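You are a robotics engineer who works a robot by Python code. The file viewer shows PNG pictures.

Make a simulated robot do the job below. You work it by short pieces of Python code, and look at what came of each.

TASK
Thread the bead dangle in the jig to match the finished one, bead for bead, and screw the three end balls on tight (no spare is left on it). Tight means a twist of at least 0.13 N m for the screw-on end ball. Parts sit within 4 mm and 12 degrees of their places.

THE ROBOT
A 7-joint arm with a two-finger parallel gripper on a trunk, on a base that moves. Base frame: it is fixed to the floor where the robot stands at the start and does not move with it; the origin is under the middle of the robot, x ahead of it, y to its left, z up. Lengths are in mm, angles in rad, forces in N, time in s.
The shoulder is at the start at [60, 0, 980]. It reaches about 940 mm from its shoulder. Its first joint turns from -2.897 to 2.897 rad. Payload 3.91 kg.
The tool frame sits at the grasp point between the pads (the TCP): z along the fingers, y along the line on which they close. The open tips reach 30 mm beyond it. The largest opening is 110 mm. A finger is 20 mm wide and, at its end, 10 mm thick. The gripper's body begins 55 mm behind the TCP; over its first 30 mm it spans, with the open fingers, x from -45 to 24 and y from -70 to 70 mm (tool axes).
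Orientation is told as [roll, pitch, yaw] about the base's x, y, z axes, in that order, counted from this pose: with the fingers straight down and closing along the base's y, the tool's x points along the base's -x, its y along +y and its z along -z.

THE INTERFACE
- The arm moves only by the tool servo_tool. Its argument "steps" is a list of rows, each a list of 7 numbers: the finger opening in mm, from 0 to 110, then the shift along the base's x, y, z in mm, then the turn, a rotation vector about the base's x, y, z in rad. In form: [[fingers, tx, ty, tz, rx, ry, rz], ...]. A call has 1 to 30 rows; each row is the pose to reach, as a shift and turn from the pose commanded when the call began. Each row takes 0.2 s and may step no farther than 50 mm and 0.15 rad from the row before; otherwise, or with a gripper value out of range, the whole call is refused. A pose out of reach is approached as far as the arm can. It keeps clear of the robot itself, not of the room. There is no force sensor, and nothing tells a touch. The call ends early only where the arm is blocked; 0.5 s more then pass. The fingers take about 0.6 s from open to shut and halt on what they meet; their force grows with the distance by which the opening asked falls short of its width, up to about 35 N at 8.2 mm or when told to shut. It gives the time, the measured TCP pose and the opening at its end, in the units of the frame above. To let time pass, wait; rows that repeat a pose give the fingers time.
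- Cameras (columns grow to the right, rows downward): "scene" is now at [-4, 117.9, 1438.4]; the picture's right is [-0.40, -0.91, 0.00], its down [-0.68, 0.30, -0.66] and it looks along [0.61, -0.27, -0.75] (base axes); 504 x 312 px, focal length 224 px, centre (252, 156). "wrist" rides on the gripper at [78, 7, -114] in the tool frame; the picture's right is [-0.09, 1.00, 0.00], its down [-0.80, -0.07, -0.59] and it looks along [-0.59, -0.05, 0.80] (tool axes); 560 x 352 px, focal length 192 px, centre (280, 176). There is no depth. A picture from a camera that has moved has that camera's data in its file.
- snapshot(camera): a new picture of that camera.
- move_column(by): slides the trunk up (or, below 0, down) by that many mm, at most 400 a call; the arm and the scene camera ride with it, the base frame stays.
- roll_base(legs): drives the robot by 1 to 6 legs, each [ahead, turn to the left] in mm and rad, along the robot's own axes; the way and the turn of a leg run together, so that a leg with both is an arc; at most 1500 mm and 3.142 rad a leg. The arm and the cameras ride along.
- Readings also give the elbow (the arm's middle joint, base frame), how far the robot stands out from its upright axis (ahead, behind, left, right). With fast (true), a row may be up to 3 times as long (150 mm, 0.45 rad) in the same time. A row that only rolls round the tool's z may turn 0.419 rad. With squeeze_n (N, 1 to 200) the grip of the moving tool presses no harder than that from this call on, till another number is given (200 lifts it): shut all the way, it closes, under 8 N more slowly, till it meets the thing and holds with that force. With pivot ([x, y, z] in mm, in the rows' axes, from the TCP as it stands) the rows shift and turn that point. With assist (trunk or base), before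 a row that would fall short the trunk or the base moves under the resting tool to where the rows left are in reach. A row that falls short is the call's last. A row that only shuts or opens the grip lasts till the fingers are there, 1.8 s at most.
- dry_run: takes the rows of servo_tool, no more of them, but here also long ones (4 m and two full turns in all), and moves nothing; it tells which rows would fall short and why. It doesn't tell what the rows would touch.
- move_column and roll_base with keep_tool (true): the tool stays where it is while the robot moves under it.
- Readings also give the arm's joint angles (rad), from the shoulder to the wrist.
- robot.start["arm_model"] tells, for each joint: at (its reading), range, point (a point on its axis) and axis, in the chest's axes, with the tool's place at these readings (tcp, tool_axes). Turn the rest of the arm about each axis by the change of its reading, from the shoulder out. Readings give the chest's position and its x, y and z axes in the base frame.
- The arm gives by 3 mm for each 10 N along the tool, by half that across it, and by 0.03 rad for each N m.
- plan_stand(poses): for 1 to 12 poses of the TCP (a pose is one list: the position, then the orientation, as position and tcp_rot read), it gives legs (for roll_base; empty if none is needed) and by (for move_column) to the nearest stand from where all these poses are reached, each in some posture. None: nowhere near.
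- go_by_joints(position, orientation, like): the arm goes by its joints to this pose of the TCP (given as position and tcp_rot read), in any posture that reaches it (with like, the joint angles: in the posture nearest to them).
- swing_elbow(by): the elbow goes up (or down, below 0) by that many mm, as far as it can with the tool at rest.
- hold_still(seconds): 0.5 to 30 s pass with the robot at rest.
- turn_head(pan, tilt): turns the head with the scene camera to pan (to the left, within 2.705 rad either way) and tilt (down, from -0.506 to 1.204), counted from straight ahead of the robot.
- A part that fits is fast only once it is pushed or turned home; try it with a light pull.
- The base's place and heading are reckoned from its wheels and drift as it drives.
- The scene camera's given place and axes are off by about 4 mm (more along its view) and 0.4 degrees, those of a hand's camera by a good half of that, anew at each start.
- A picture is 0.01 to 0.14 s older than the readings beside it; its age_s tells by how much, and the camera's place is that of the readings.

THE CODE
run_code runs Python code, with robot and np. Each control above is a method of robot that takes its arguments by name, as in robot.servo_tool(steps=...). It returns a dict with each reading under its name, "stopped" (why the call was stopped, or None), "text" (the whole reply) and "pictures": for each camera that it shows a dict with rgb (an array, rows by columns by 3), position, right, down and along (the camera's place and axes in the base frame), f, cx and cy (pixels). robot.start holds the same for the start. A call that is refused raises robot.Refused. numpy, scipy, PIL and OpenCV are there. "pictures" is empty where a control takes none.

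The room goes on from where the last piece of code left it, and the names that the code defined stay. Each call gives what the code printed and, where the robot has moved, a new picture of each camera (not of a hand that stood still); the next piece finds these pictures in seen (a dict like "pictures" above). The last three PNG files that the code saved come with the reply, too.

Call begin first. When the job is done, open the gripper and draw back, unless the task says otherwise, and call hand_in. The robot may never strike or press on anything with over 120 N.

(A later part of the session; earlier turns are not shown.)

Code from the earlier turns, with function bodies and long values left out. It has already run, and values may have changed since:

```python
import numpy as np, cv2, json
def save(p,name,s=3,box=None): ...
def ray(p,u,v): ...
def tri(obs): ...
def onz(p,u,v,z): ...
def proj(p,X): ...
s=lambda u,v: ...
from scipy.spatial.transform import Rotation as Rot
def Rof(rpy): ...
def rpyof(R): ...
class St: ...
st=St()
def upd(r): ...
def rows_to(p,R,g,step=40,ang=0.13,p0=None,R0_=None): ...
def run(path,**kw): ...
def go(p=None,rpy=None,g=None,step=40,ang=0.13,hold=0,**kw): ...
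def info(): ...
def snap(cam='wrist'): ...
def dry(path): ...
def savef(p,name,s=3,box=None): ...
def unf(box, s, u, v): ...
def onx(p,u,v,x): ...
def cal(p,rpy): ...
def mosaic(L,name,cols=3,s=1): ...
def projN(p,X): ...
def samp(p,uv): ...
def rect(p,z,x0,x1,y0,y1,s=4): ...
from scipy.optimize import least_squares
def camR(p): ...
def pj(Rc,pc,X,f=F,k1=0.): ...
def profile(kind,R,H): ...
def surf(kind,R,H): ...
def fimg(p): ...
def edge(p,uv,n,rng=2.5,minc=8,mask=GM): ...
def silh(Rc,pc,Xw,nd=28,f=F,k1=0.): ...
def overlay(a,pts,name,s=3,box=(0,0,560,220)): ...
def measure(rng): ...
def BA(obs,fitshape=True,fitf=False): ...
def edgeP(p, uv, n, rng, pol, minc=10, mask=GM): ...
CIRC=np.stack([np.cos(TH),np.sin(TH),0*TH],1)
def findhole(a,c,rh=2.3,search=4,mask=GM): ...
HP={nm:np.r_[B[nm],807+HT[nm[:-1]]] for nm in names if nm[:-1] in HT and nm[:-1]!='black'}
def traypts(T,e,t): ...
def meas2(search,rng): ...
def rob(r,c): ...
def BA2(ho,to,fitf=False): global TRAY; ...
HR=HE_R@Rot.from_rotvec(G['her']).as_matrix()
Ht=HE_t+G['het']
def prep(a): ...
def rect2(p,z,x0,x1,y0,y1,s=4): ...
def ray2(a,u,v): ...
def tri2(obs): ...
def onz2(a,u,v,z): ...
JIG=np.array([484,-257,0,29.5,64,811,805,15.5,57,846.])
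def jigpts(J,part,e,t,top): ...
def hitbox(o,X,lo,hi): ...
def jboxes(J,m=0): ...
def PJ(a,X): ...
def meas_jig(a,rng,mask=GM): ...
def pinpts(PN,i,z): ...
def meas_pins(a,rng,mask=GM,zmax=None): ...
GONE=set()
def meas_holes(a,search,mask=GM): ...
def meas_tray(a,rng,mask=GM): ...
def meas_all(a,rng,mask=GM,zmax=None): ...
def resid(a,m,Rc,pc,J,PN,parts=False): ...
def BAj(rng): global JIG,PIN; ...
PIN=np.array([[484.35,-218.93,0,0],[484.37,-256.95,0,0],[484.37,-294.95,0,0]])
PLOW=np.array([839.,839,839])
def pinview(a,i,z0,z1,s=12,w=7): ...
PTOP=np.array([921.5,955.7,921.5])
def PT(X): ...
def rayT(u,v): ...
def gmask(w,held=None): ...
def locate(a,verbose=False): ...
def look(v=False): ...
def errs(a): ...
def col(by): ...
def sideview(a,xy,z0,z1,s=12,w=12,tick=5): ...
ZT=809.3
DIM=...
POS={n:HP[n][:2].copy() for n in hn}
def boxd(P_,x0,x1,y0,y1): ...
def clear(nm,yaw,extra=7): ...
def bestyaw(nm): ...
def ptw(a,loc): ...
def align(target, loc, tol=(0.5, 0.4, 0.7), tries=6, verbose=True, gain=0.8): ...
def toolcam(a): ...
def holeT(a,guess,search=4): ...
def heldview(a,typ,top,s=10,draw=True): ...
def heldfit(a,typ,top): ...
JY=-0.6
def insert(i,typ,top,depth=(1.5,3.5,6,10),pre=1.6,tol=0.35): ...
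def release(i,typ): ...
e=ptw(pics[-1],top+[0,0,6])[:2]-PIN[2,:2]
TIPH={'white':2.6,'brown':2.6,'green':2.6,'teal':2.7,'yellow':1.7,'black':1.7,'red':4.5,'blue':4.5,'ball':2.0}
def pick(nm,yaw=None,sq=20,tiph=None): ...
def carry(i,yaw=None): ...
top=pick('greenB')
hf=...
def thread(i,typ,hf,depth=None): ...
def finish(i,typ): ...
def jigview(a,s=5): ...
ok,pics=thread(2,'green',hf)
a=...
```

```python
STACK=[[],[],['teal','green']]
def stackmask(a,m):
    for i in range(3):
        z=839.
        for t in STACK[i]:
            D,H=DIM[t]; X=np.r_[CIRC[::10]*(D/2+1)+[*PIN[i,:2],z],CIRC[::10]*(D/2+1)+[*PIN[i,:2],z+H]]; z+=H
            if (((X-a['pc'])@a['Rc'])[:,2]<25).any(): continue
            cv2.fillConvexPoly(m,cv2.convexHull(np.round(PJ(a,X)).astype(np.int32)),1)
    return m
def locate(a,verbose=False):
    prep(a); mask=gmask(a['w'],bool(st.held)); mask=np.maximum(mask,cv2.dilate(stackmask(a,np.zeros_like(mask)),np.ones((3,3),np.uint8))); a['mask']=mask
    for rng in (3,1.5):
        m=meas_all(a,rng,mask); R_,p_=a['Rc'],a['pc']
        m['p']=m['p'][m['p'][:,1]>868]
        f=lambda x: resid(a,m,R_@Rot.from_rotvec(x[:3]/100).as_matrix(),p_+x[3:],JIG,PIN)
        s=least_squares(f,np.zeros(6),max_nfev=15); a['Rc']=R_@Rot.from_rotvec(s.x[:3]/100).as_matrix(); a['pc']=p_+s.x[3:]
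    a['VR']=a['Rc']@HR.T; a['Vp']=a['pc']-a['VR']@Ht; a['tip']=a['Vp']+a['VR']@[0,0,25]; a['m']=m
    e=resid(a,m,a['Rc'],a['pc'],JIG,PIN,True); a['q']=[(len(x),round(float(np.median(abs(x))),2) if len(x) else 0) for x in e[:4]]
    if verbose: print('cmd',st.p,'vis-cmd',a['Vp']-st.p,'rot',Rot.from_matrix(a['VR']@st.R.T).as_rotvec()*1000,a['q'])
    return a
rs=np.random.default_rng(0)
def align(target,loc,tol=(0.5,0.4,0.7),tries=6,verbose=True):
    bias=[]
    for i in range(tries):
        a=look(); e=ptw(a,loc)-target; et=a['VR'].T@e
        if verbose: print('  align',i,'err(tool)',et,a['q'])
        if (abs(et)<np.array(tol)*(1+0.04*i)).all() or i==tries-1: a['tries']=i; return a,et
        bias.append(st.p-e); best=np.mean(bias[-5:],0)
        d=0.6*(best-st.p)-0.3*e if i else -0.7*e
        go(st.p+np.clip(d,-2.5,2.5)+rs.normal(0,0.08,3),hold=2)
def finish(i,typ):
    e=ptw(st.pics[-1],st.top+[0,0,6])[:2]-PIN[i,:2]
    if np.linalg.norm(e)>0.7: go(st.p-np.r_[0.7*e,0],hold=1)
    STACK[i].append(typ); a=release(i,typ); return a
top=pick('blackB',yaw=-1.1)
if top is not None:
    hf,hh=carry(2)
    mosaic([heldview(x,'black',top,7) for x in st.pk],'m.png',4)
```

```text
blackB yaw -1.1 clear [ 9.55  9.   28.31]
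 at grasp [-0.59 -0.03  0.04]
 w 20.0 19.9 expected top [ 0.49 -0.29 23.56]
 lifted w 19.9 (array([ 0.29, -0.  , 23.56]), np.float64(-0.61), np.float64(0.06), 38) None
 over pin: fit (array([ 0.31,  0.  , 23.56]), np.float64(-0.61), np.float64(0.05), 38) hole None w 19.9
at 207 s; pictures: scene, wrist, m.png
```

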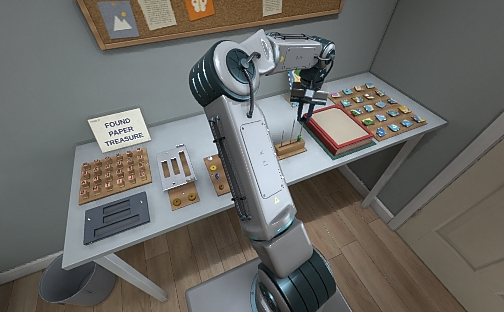

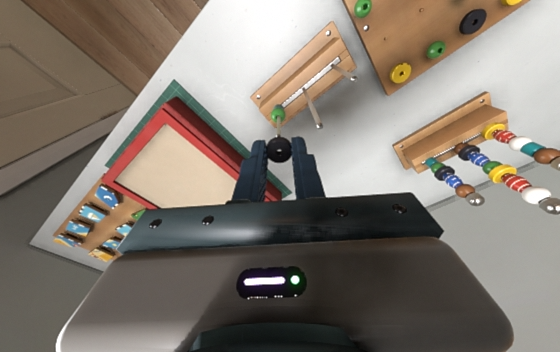

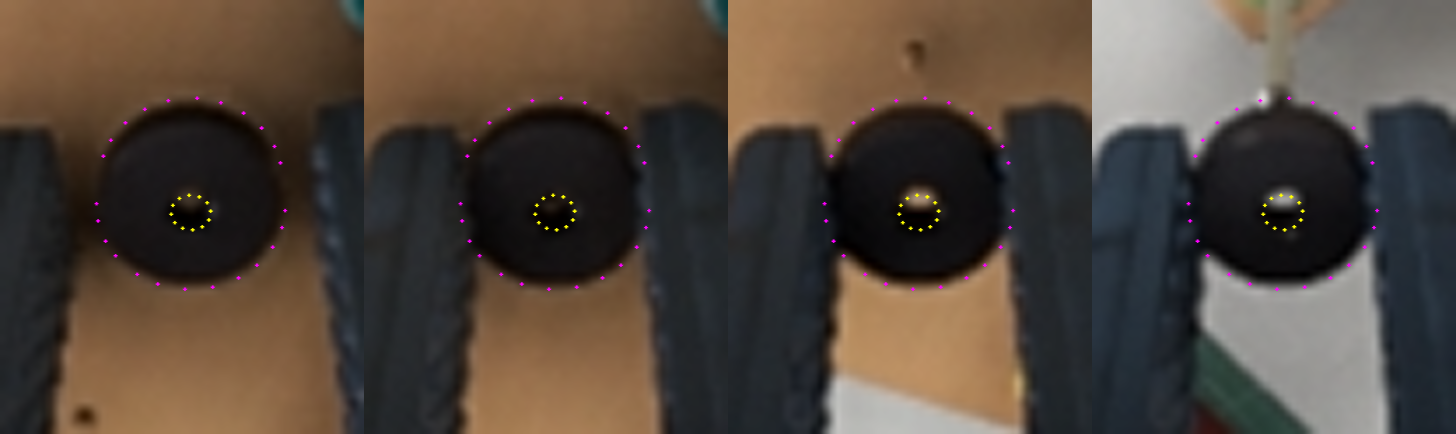

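```python
DIM['black']=(21,8)
ok,pics=thread(2,'black',hf)
mosaic([heldview(x,'black',st.top,5) for x in pics],'m.png',6)
if ok:
    a=finish(2,'black'); save(jigview(a),'w.png',1)
    top=pick('blueC')
    if top is not None:
        hf,hh=carry(2)
        mosaic([heldview(x,'blue',top,7) for x in st.pk],'m2.png',4)
```

```text
aligned [-0.35  0.12 -0.58] [(25, 0.09), (1, 0.61), (4, 0.24), (15, 0.06)]
  d 1.5 reached 2.39 lat [0.74 0.29] bead (array([-0.04,  0.07]), (np.float64(-0.06), np.float64(0.06), 38)) w 19.9
  d 3.5 reached 3.61 lat [ 0.37 -1.01] bead (array([-0.05,  0.08]), (np.float64(-0.06), np.float64(0.06), 38)) w 19.9
  d 6 reached 6.18 lat [ 0.23 -0.69] bead (array([-0.05,  0.09]), (np.float64(-0.06), np.float64(0.06), 38)) w 19.9
  d 10 reached 10.48 lat [-0.77 -0.19] bead (array([-0.03,  0.09]), (np.float64(-0.04), np.float64(0.06), 38)) w 19.9
  d 15 reached 14.93 lat [ 0.91 -0.67] bead (array([-0.02,  0.07]), (np.float64(-0.04), np.float64(0.08), 38)) w 19.9
blueC yaw -0.6 clear [  7.63   4.98 110.3 ]
 at grasp [ 0.01  0.23 -0.14]
 w 13.6 12.9 expected top [-0.05 -0.48 10.27]
 lifted w 12.9 (array([-0.32,  0.06, 10.27]), np.float64(-0.12), np.float64(0.13), 38) None
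 over pin: fit (array([-0.09, -0.02, 10.27]), np.float64(0.14), np.float64(0.08), 37) hole None w 12.9
at 232 s; pictures: scene, wrist, m.png, w.png, m2.png
```

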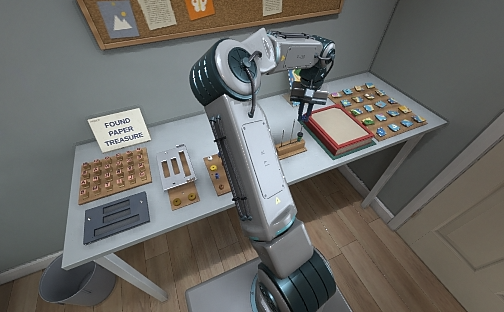

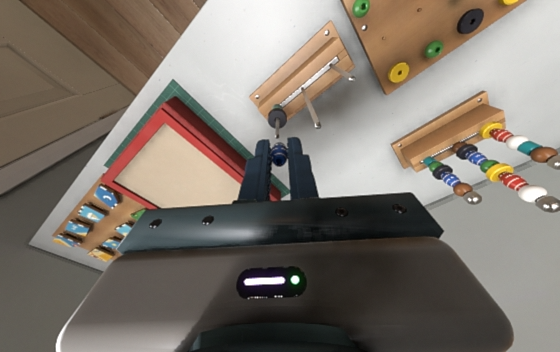

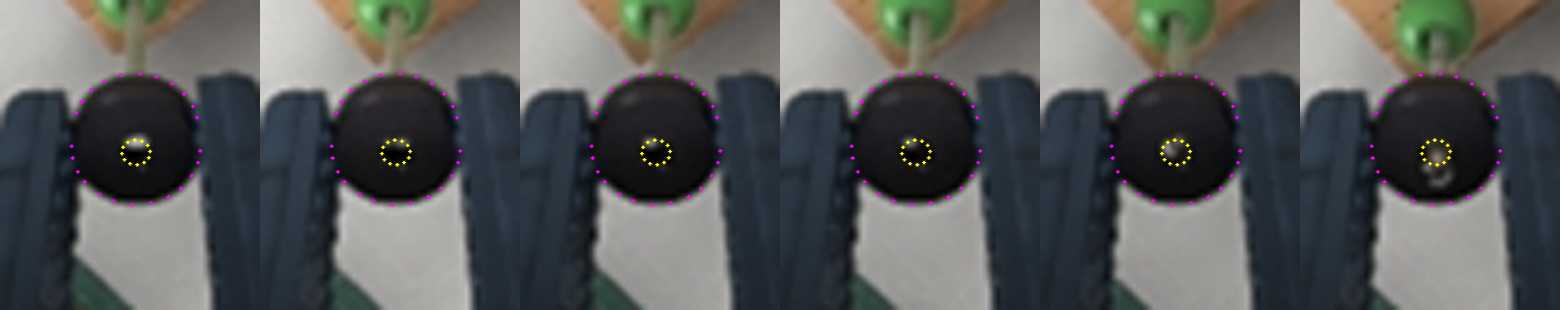

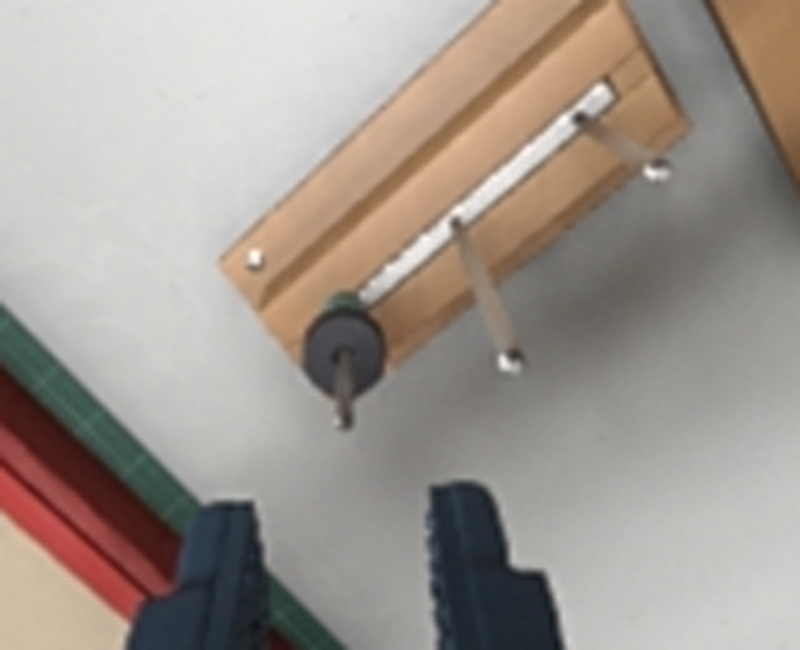

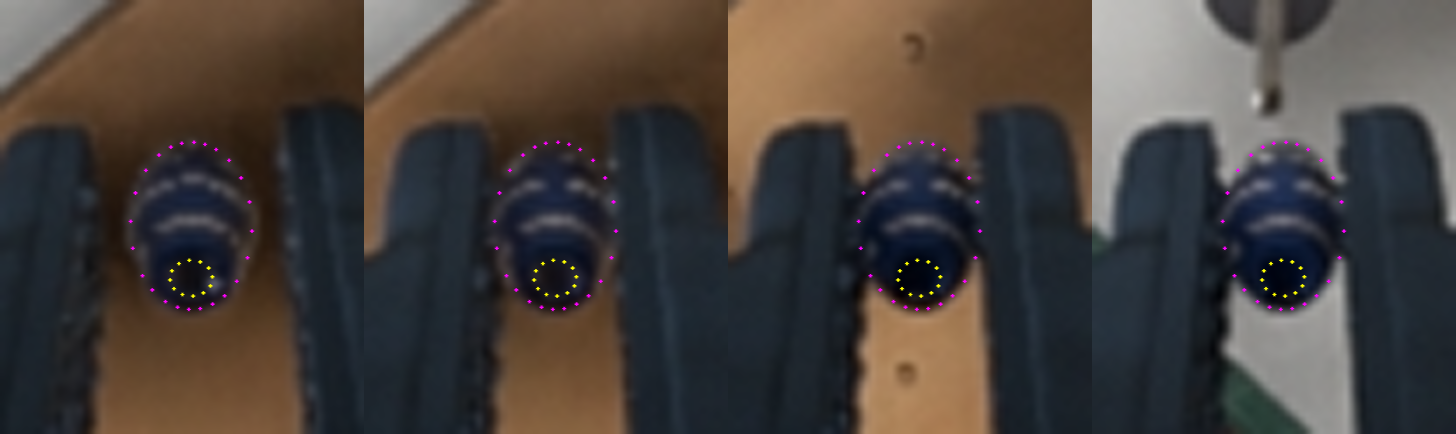

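```python
ok,pics=thread(2,'blue',hf)
mosaic([heldview(x,'blue',st.top,4) for x in pics],'m.png',8)
if ok:
    a=finish(2,'blue'); save(jigview(a),'w.png',1)
    top=pick('brownB')
    if top is not None:
        hf,hh=carry(2)
        mosaic([heldview(x,'brown',top,7) for x in st.pk],'m2.png',4)
```

```text
aligned [ 0.17 -0.35  0.3 ] [(22, 0.08), (1, 0.4), (4, 0.18), (15, 0.05)]
  d 1.5 reached 0.35 lat [-0.08 -1.12] bead (array([-0.42,  0.12]), (np.float64(-0.23), np.float64(0.12), 36)) w 12.9
  d 3.5 reached 2.91 lat [0.05 0.15] bead (array([-0.54,  0.08]), (np.float64(-0.35), np.float64(0.08), 35)) w 12.9
  d 6 reached 5.32 lat [-0.01 -0.08] bead (array([-0.48,  0.09]), (np.float64(-0.3), np.float64(0.09), 38)) w 12.9
  d 10 reached 9.45 lat [-0.17  0.65] bead (array([-0.57,  0.11]), (np.float64(-0.38), np.float64(0.09), 35)) w 12.9
  d 15 reached 13.96 lat [0.1  0.71] bead (array([-0.48,  0.14]), (np.float64(-0.3), np.float64(0.1), 34)) w 12.9
  d 20 reached 19.24 lat [ 0.95 -0.95] bead (array([0.32, 0.12]), (np.float64(0.46), np.float64(0.13), 35)) w 12.9
  d 26 reached 25.82 lat [-0.23 -0.7 ] bead (array([0.29, 0.03]), (np.float64(0.42), np.float64(0.15), 38)) w 12.9
brownB yaw -0.6 clear [ 9.82  5.15 76.39]
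 hole vs map [-0.55 -0.34  0.  ]
 at grasp [0.71 0.19 0.61]
 w 16.5 16.1 expected top [-0.56  0.53 16.77]
 lifted w 16.1 (array([-0.76, -0.07, 16.77]), np.float64(-0.03), np.float64(0.05), 38) (array([ 0.01, -0.71, 16.77]), (array([278.43, 157.31]), np.float64(0.13007990646841353), np.float64(0.27893913474379306), np.float64(0.4241783148946098)))
 over pin: fit (array([-0.8 , -0.06, 16.77]), np.float64(-0.1), np.float64(0.04), 38) hole (array([-0.07, -0.31, 16.77]), np.float64(0.08), np.float64(0.2)) w 16.1
at 262 s; pictures: scene, wrist, m.png, w.png, m2.png
```

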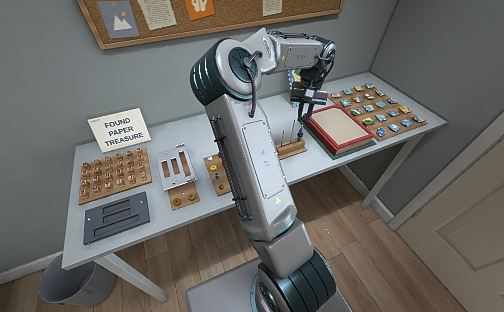

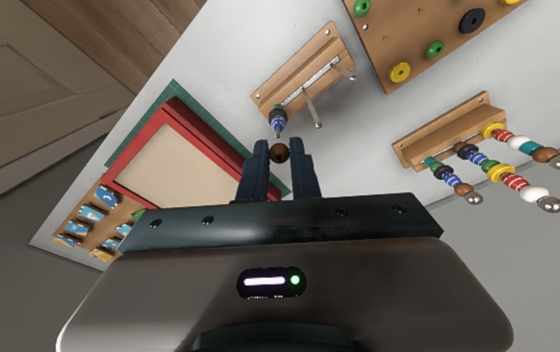

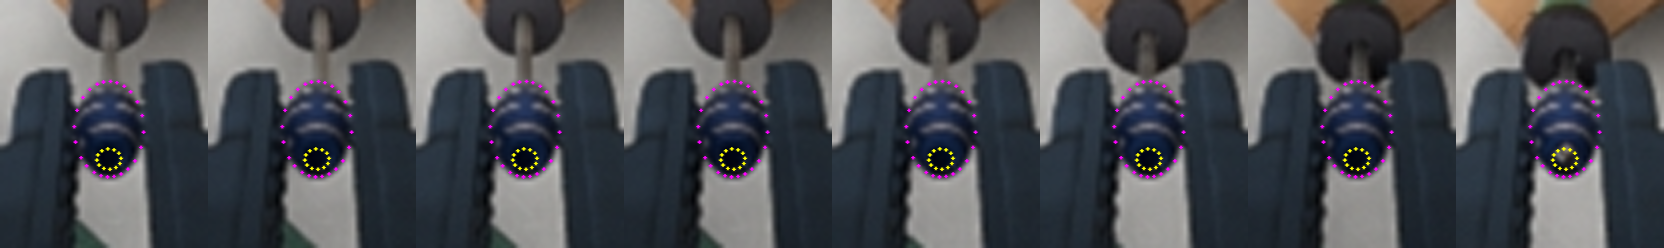

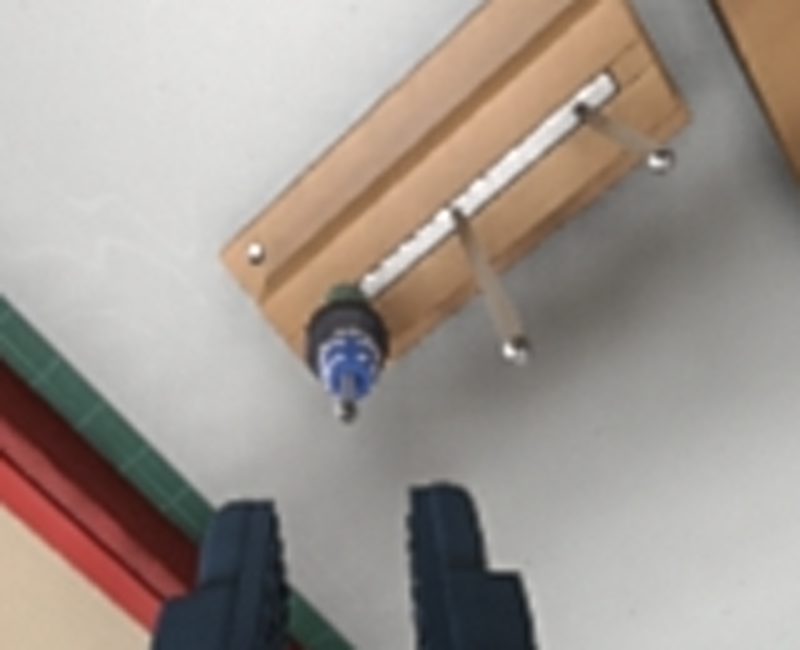

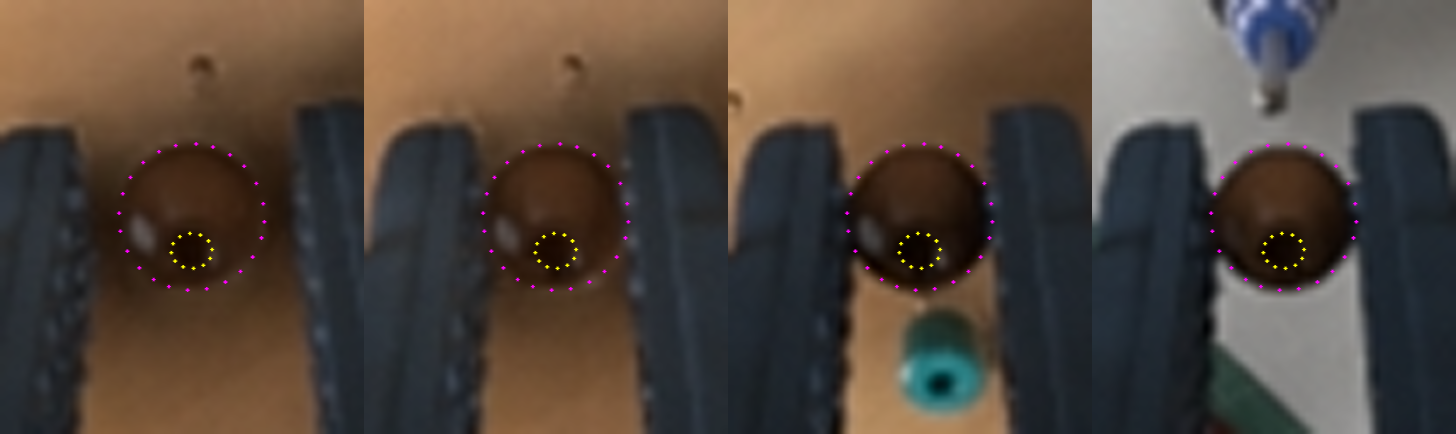

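```python
ok,pics=thread(2,'brown',hf,depth=(1.5,3.5,6,10,15,18.5))
mosaic([heldview(x,'brown',st.top,4) for x in pics],'m.png',8)
if ok:
    a=finish(2,'brown'); save(jigview(a),'w.png',1)
    top=pick('yellowA')
    if top is not None:
        hf,hh=carry(0)
        mosaic([heldview(x,'yellow',top,7) for x in st.pk],'m2.png',4)
```

```text
aligned [-0.06  0.2   0.34] [(22, 0.05), (1, 0.35), (4, 0.1), (15, 0.05)]
  d 1.5 reached 1.65 lat [ 0.31 -0.24] bead (array([-0.1,  0. ]), (np.float64(-0.11), np.float64(0.04), 38)) w 16.1
  d 3.5 reached 3.46 lat [ 0.47 -0.12] bead (array([-0.11, -0.02]), (np.float64(-0.12), np.float64(0.04), 38)) w 16.1
  d 6 reached 6.86 lat [ 0.17 -0.83] bead (array([-0.11, -0.03]), (np.float64(-0.12), np.float64(0.04), 38)) w 16.1
  d 10 reached 10.45 lat [-0.15 -0.69] bead (array([-0.06,  0.02]), (np.float64(-0.06), np.float64(0.05), 38)) w 16.1
  d 15 reached 15.9 lat [-1.42  1.2 ] bead (array([0.04, 0.  ]), (np.float64(0.03), np.float64(0.06), 38)) w 16.1
  d 18.5 reached 19.33 lat [-0.62 -0.19] bead (array([-0.04,  0.07]), (np.float64(-0.03), np.float64(0.06), 38)) w 16.1
yellowA yaw -0.7 clear [  5.     8.9  100.51]
 hole vs map [0.02 0.15 0.  ]
 at grasp [-0.54  0.04  0.18]
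 w 21.3 20.9 expected top [ 0.43 -0.52 23.9 ]
 lifted w 20.9 (array([-0.14, -0.15, 23.9 ]), np.float64(-0.46), np.float64(0.08), 38) (array([-0.81, -0.34, 23.9 ]), (array([279.01, 153.61]), np.float64(-0.09326280007574546), np.float64(0.33567756471683624), np.float64(0.38741892357833535)))
 over pin: fit (array([-0.17, -0.03, 23.9 ]), np.float64(-0.47), np.float64(0.06), 38) hole (array([-0.44, -0.82, 23.9 ]), np.float64(-0.31), np.float64(0.37)) w 20.9
at 290 s; pictures: scene, wrist, m.png, w.png, m2.png
```

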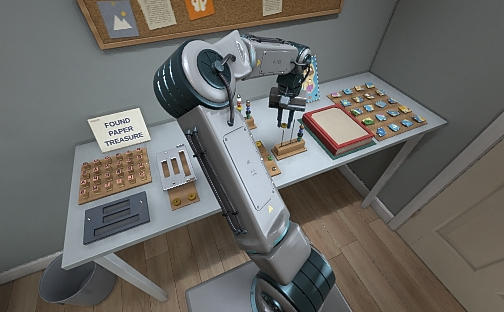

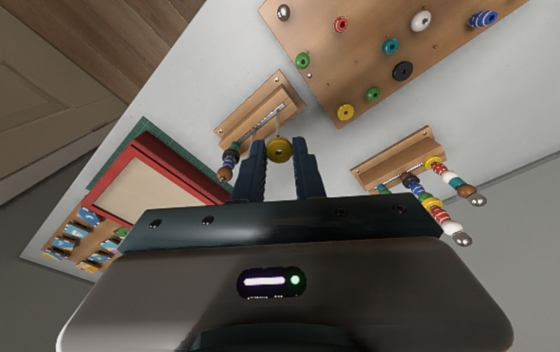

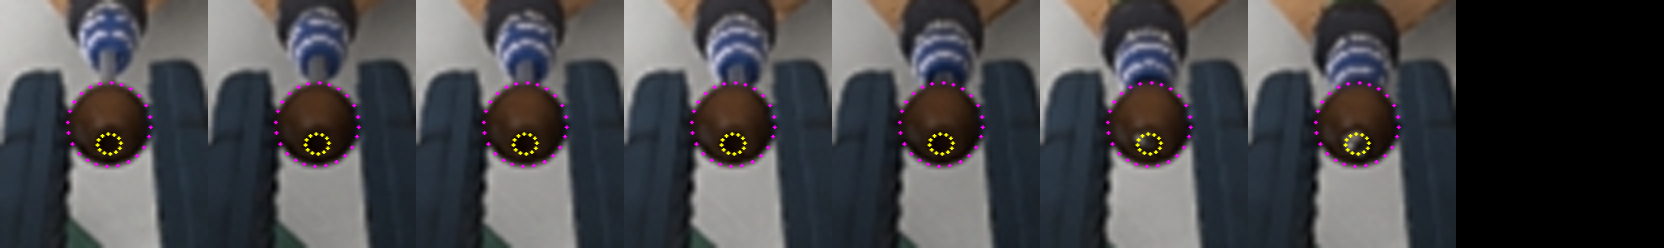

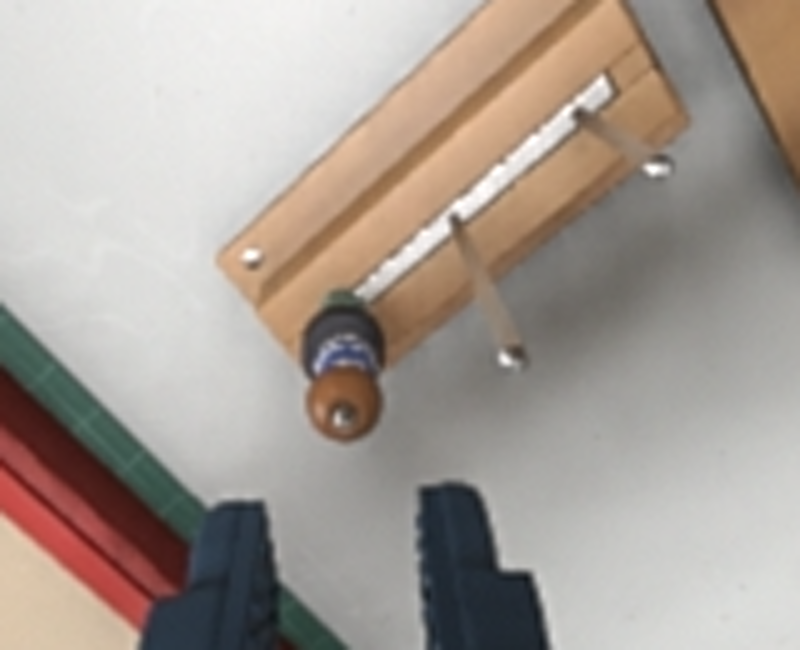

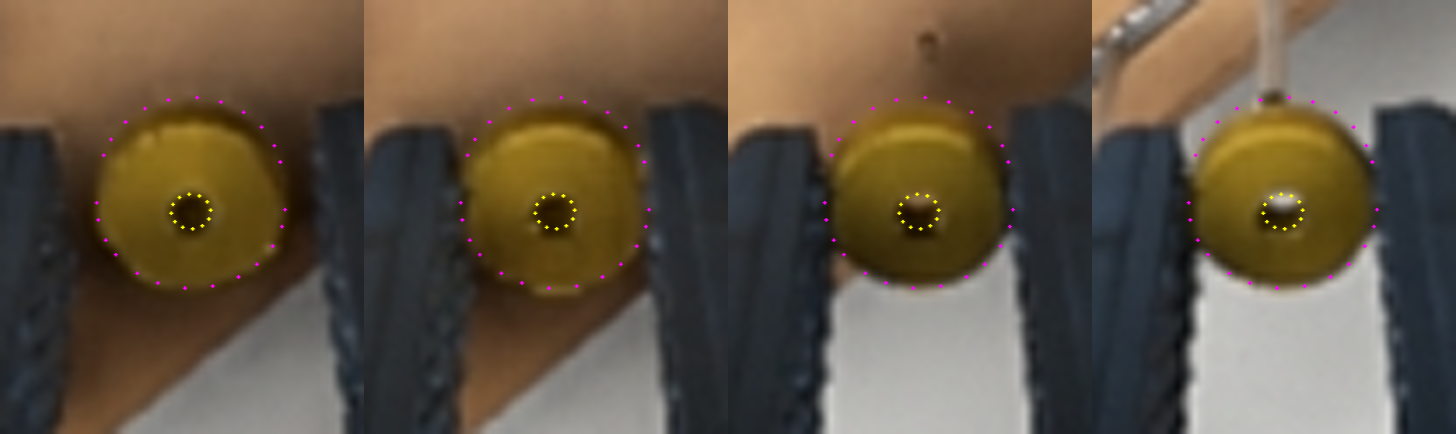

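```python
def cycle(i,typ,hf,nxt,j,depth=None,yaw=None):
    ok,pics=thread(i,typ,hf,depth)
    mosaic([heldview(x,typ,st.top,4) for x in pics],'m.png',8)
    if not ok: return None
    a=finish(i,typ); save(jigview(a),'w.png',1)
    if nxt is None: return None
    top=pick(nxt,yaw)
    if top is None: return None
    hf,hh=carry(j)
    mosaic([heldview(x,nxt[:-1],top,6) for x in st.pk],'m2.png',4)
    return hf
hf=cycle(0,'yellow',hf,'redB',0,yaw=-1.2)
```

```text
aligned [ 0.11  0.16 -0.81] [(33, 0.09), (0, 0), (14, 0.06), (34, 0.09)]
  d 1.5 reached 2.08 lat [ 0.14 -0.8 ] bead (array([-0.23, -0.01]), (np.float64(-0.47), np.float64(0.1), 38)) w 20.9
  d 3.5 reached 3.67 lat [-0.01 -0.78] bead (array([-0.23, -0.03]), (np.float64(-0.46), np.float64(0.11), 38)) w 20.9
  d 6 reached 4.87 lat [-0.01 -0.74] bead (array([-0.23, -0.03]), (np.float64(-0.46), np.float64(0.12), 38)) w 20.9
  d 10 reached 10.01 lat [ 0.88 -0.74] bead (array([-0.27,  0.01]), (np.float64(-0.48), np.float64(0.08), 38)) w 20.9
  d 15 reached 14.48 lat [0.35 0.36] bead (array([-0.29,  0.04]), (np.float64(-0.51), np.float64(0.07), 38)) w 20.9
redB yaw -1.2 clear [24.    4.77 50.93]
 hole vs map [ 0.19 -0.56  0.  ]
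 at grasp [-0.67  0.21 -0.34]
 w 12.8 12.7 expected top [ 0.36 -0.61 10.1 ]
 lifted w 12.7 (array([ 0.51, -0.27, 10.1 ]), np.float64(0.06), np.float64(0.1), 38) None
 over pin: fit (array([ 0.53, -0.  , 10.1 ]), np.float64(-0.09), np.float64(0.07), 38) hole None w 12.7
at 314 s; pictures: scene, wrist, m.png, w.png, m2.png
```

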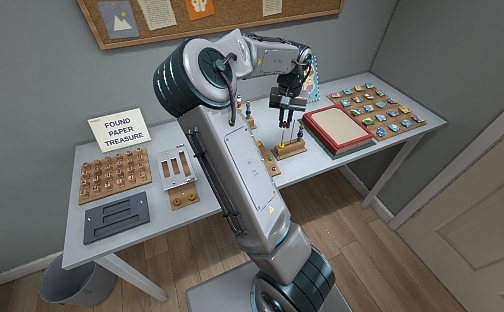

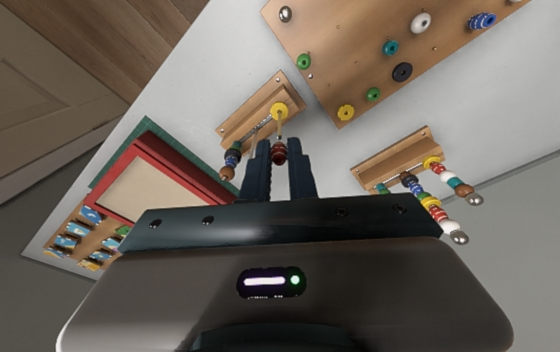

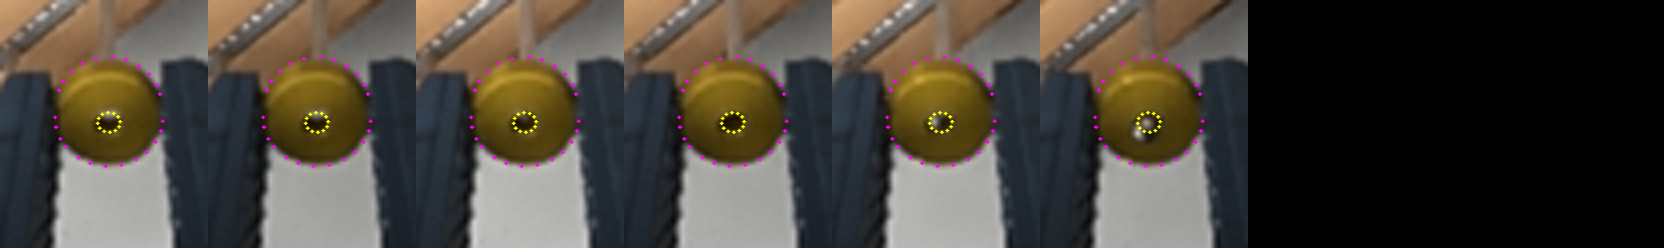

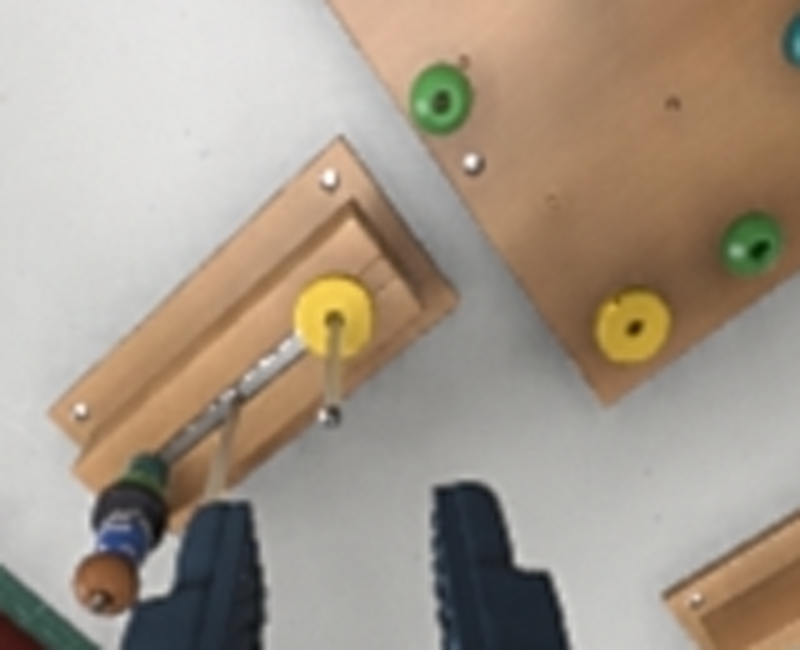

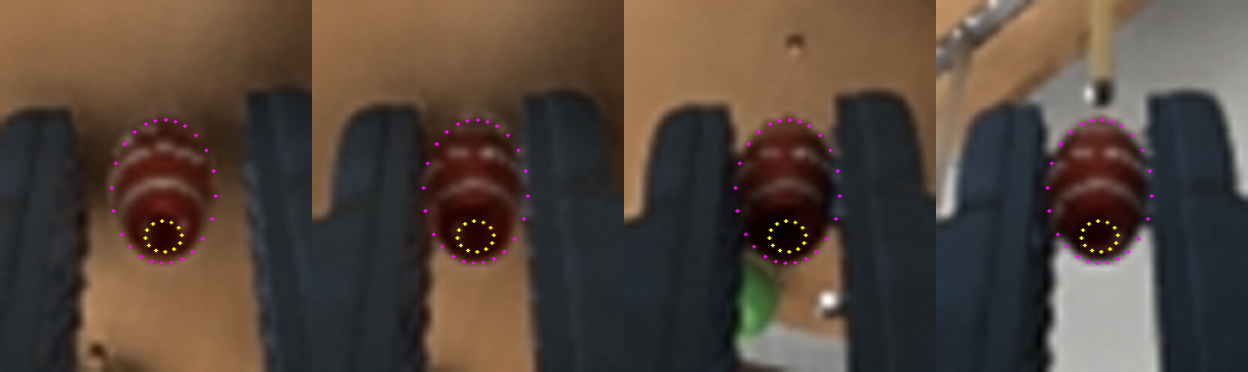

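```python
DIM['white']=(17.5,15)
hf=cycle(0,'red',hf,'whiteB',0)
```

```text
aligned [ 0.4   0.24 -0.13] [(34, 0.07), (0, 0), (12, 0.05), (36, 0.09)]
  d 1.5 reached 1.07 lat [0.47 1.3 ] bead (array([0.  , 0.07]), (np.float64(-0.14), np.float64(0.06), 38)) w 12.7
  d 3.5 reached 3.11 lat [0.26 0.16] bead (array([-0.02,  0.06]), (np.float64(-0.16), np.float64(0.05), 38)) w 12.7
  d 6 reached 5.58 lat [-0.99  0.34] bead (array([0.01, 0.04]), (np.float64(-0.15), np.float64(0.07), 38)) w 12.7
  d 10 reached 9.2 lat [0.02 0.39] bead (array([-0.01,  0.03]), (np.float64(-0.17), np.float64(0.07), 38)) w 12.7
  d 15 reached 14.3 lat [ 0.56 -0.48] bead (array([-0.  ,  0.02]), (np.float64(-0.17), np.float64(0.07), 38)) w 12.7
  d 20 reached 19.33 lat [ 0.47 -0.55] bead (array([-0.11,  0.07]), (np.float64(-0.25), np.float64(0.05), 38)) w 12.7
  d 26 reached 25.6 lat [0.4  0.01] bead (array([-0.36,  0.1 ]), (np.float64(-0.47), np.float64(0.09), 36)) w 12.7
whiteB yaw -0.75 clear [ 7.2   4.66 79.16]
 hole vs map [-0.26  0.06  0.  ]
 at grasp [0.62 0.13 0.71]
 w 16.7 16.1 expected top [-0.79 -0.58 17.37]
 lifted w 16.6 (array([-1.82,  0.49, 17.37]), np.float64(-0.26), np.float64(0.14), 38) None
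 over pin: fit (array([-1.02, -0.16, 17.37]), np.float64(-0.16), np.float64(0.14), 38) hole None w 16.6
at 345 s; pictures: scene, wrist, m.png, w.png, m2.png
```

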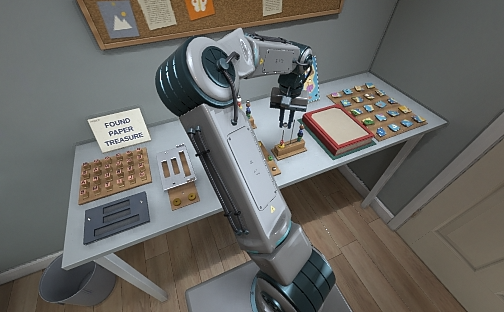

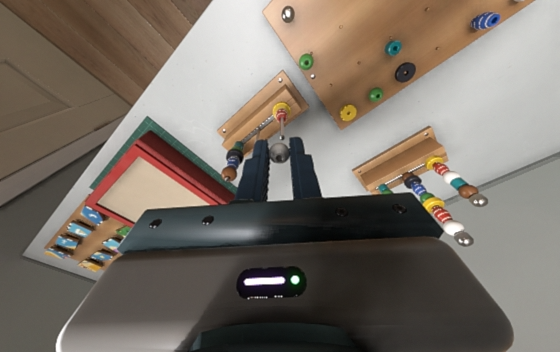

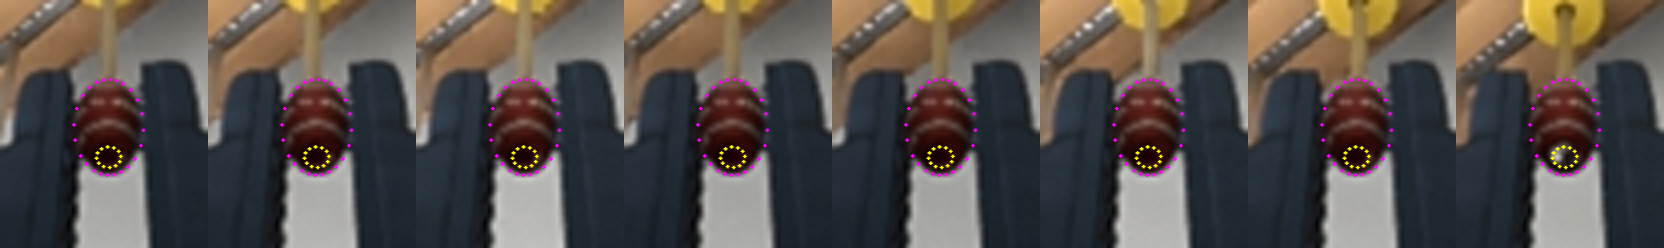

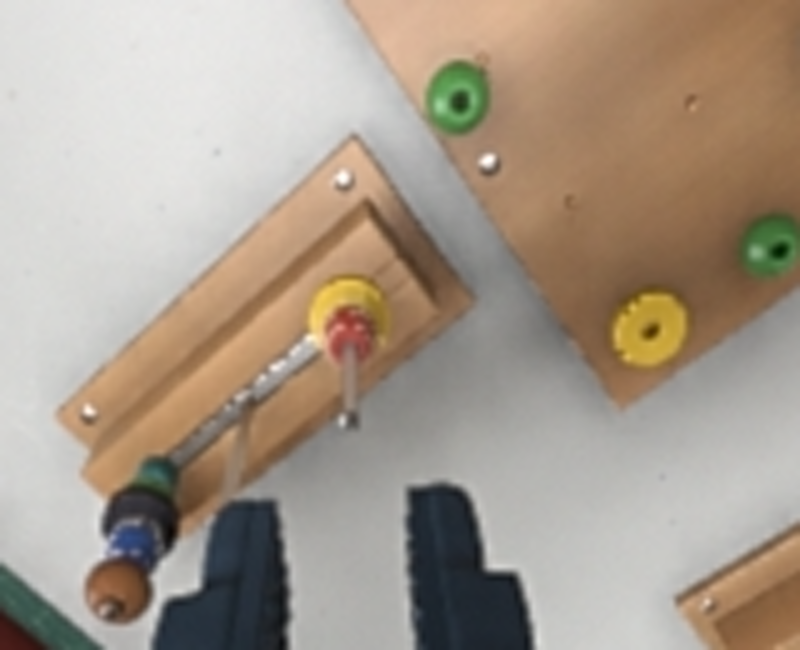

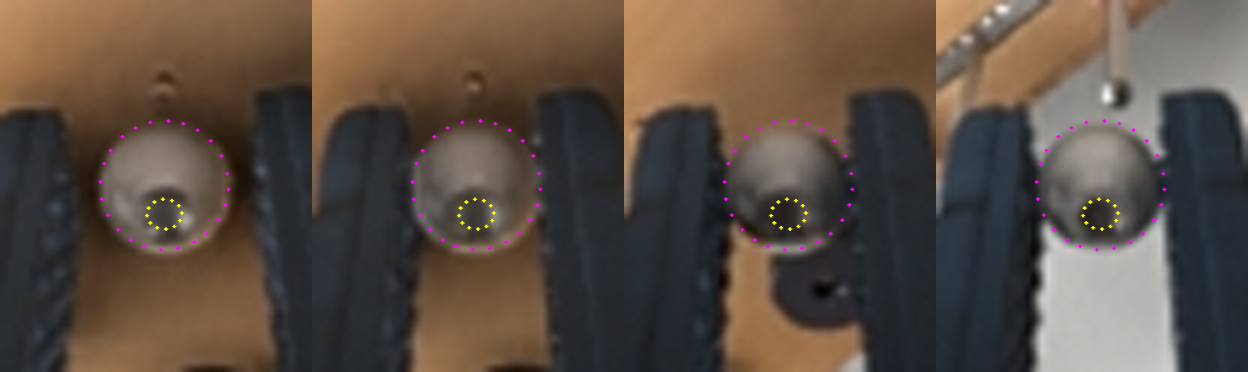

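```python
hf=cycle(0,'white',hf,'tealA',0)
```

```text
aligned [-0.43  0.27  0.18] [(34, 0.09), (0, 0), (10, 0.07), (36, 0.1)]
  d 1.5 reached 0.83 lat [0.49 0.28] bead (array([-0.01, -0.16]), (np.float64(-0.12), np.float64(0.15), 29)) w 16.6
  d 3.5 reached 3.14 lat [-0.72 -0.72] bead (array([-0.11, -0.  ]), (np.float64(-0.24), np.float64(0.23), 36)) w 16.6
  d 6 reached 4.54 lat [-0.3   0.44] bead (array([-0.04, -0.14]), (np.float64(-0.12), np.float64(0.14), 29)) w 16.6
  d 10 reached 8.24 lat [-0.44 -0.34] bead (array([ 1.13, -0.1 ]), (np.float64(0.89), np.float64(0.12), 31)) w 16.6
  d 15 reached 13.33 lat [ 0.91 -0.48] bead (array([ 0.13, -0.25]), (np.float64(-0.07), np.float64(0.26), 34)) w 16.6
  d 20 reached 18.52 lat [ 0.74 -0.41] bead (array([-0.1 ,  0.12]), (np.float64(-0.26), np.float64(0.09), 34)) w 16.6
tealA yaw -0.45 clear [10.12  3.64 55.37]
 hole vs map [-0.33  0.16  0.  ]
 at grasp [-0.52  0.13 -0.19]
 w 12.6 12.3 expected top [ 0.51 -0.47 19.52]
 lifted w 12.3 (array([ 0.7 ,  0.03, 19.52]), np.float64(-0.24), np.float64(0.09), 38) None
 over pin: fit (array([ 0.55, -0.03, 19.52]), np.float64(-0.05), np.float64(0.04), 38) hole None w 12.3
at 376 s; pictures: scene, wrist, m.png, w.png, m2.png
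```

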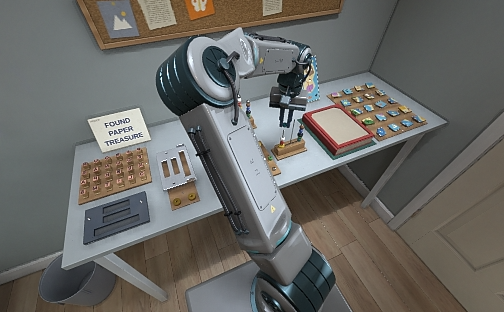

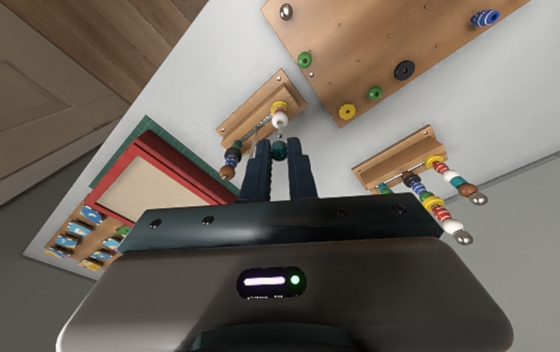

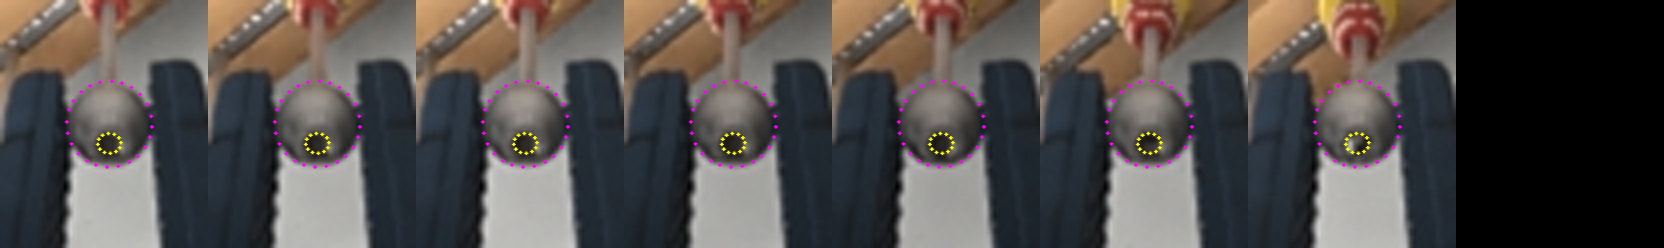

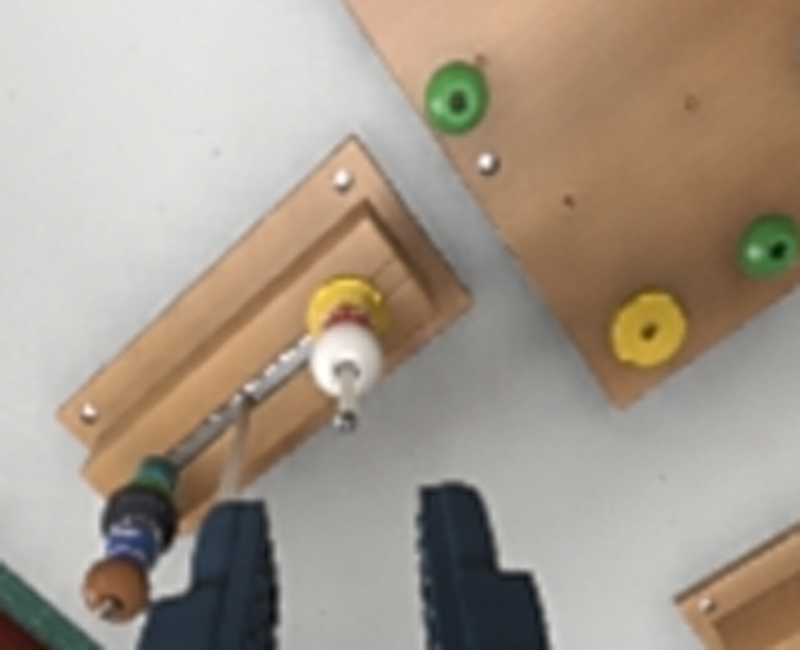

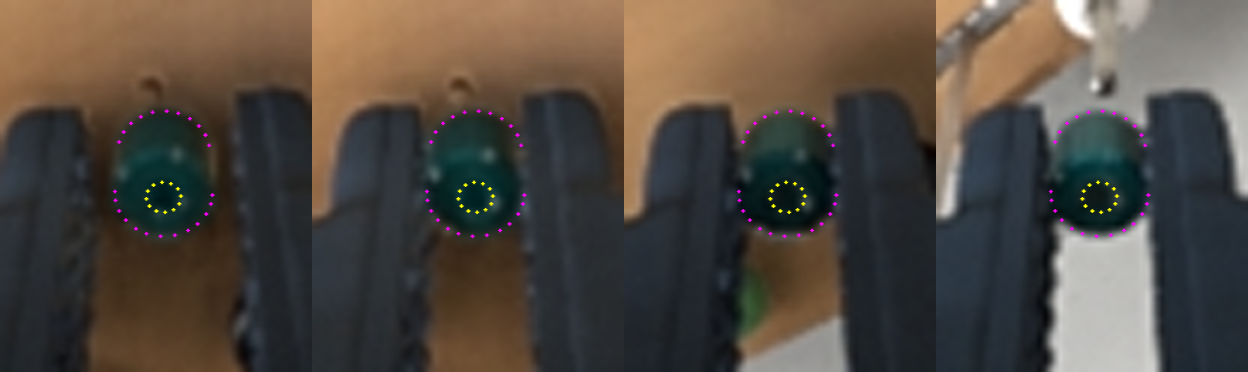

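```python
hf=cycle(0,'teal',hf,'brownA',0,depth=(1.5,3.5,6,10,15,19))
```

```text
aligned [ 0.41 -0.05 -0.83] [(32, 0.1), (0, 0), (8, 0.06), (39, 0.07)]
  d 1.5 reached 2.94 lat [0.36 0.23] bead (array([0.04, 0.05]), (np.float64(-0.03), np.float64(0.04), 38)) w 12.3
  d 3.5 reached 5.17 lat [ 0.25 -0.67] bead (array([0.04, 0.04]), (np.float64(-0.03), np.float64(0.04), 38)) w 12.3
  d 6 reached 7.47 lat [0.3  0.46] bead (array([0.08, 0.03]), (np.float64(0.01), np.float64(0.04), 38)) w 12.3
  d 10 reached 9.99 lat [-0.78 -0.21] bead (array([ 0.12, -0.04]), (np.float64(0.04), np.float64(0.08), 38)) w 12.3
  d 15 reached 15.11 lat [ 0.07 -0.38] bead (array([0.01, 0.04]), (np.float64(-0.05), np.float64(0.07), 38)) w 12.3
  d 19 reached 19.32 lat [-0.11 -0.04] bead (array([-0.09, -0.  ]), (np.float64(-0.01), np.float64(0.1), 38)) w 12.3
brownA yaw -0.5 clear [  7.8    7.75 117.56]
 hole vs map [-0.2  -1.24  0.  ]
MOVED
at 395 s; pictures: scene, wrist, m.png, w.png
```

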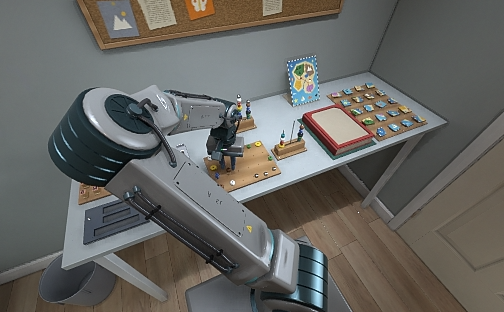

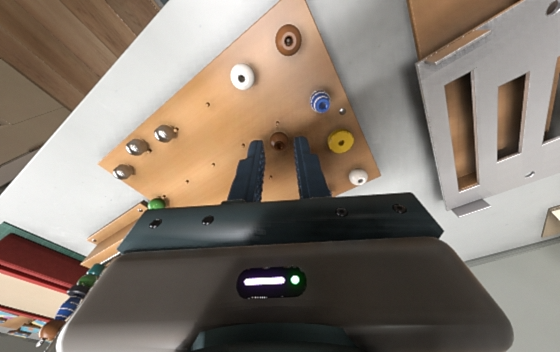

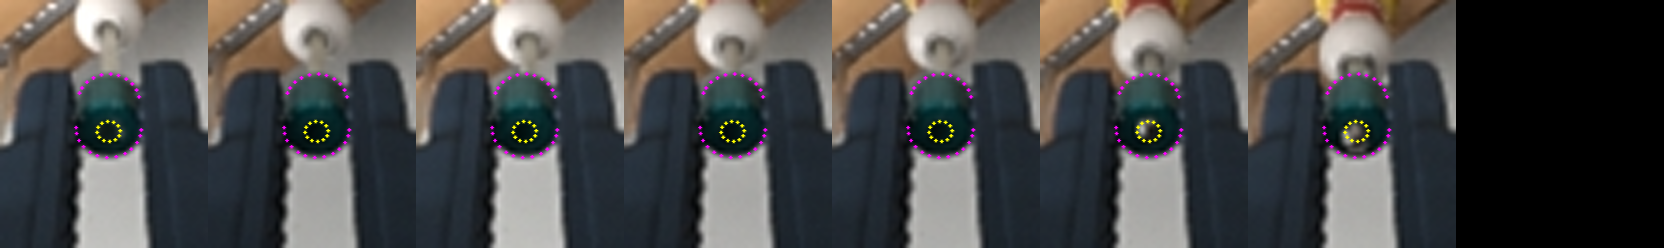

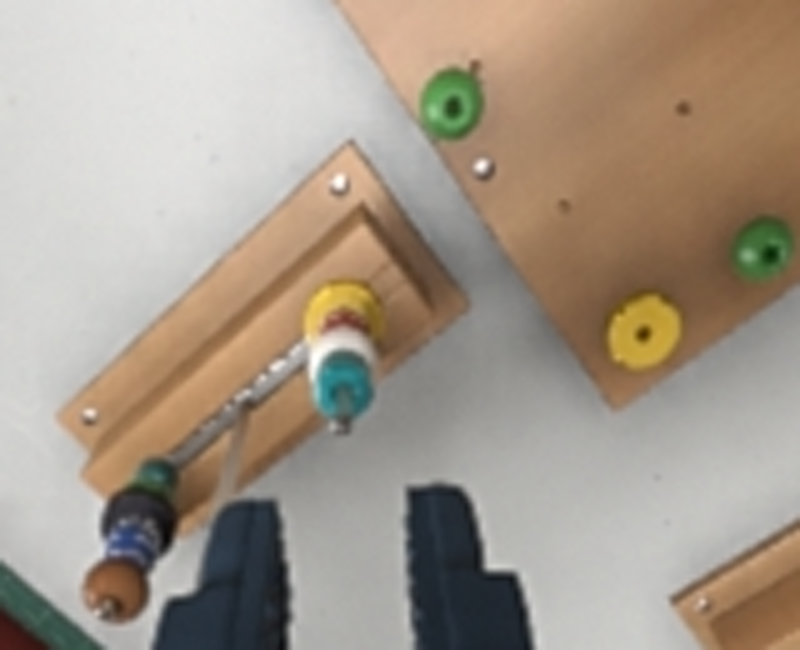

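```python
a=look(True)
L=surf('sph',8.5,15)+np.r_[POS['brownA'],ZT]
overlay(a,[(PJ(a,CIRC[::10]*2.3+HP['brownA']),(255,255,0)),(silh(a['Rc'],a['pc'],L)[1],(255,0,255))],'w.png',14,(245,115,315,175));
```

```text
cmd [474.91  -5.04 861.48] vis-cmd [ 0.51 -0.57 -1.66] rot [2.74 0.03 1.69] [(15, 0.22), (0, 0), (12, 0.08), (40, 0.15)]
at 395 s; pictures: w.png
```

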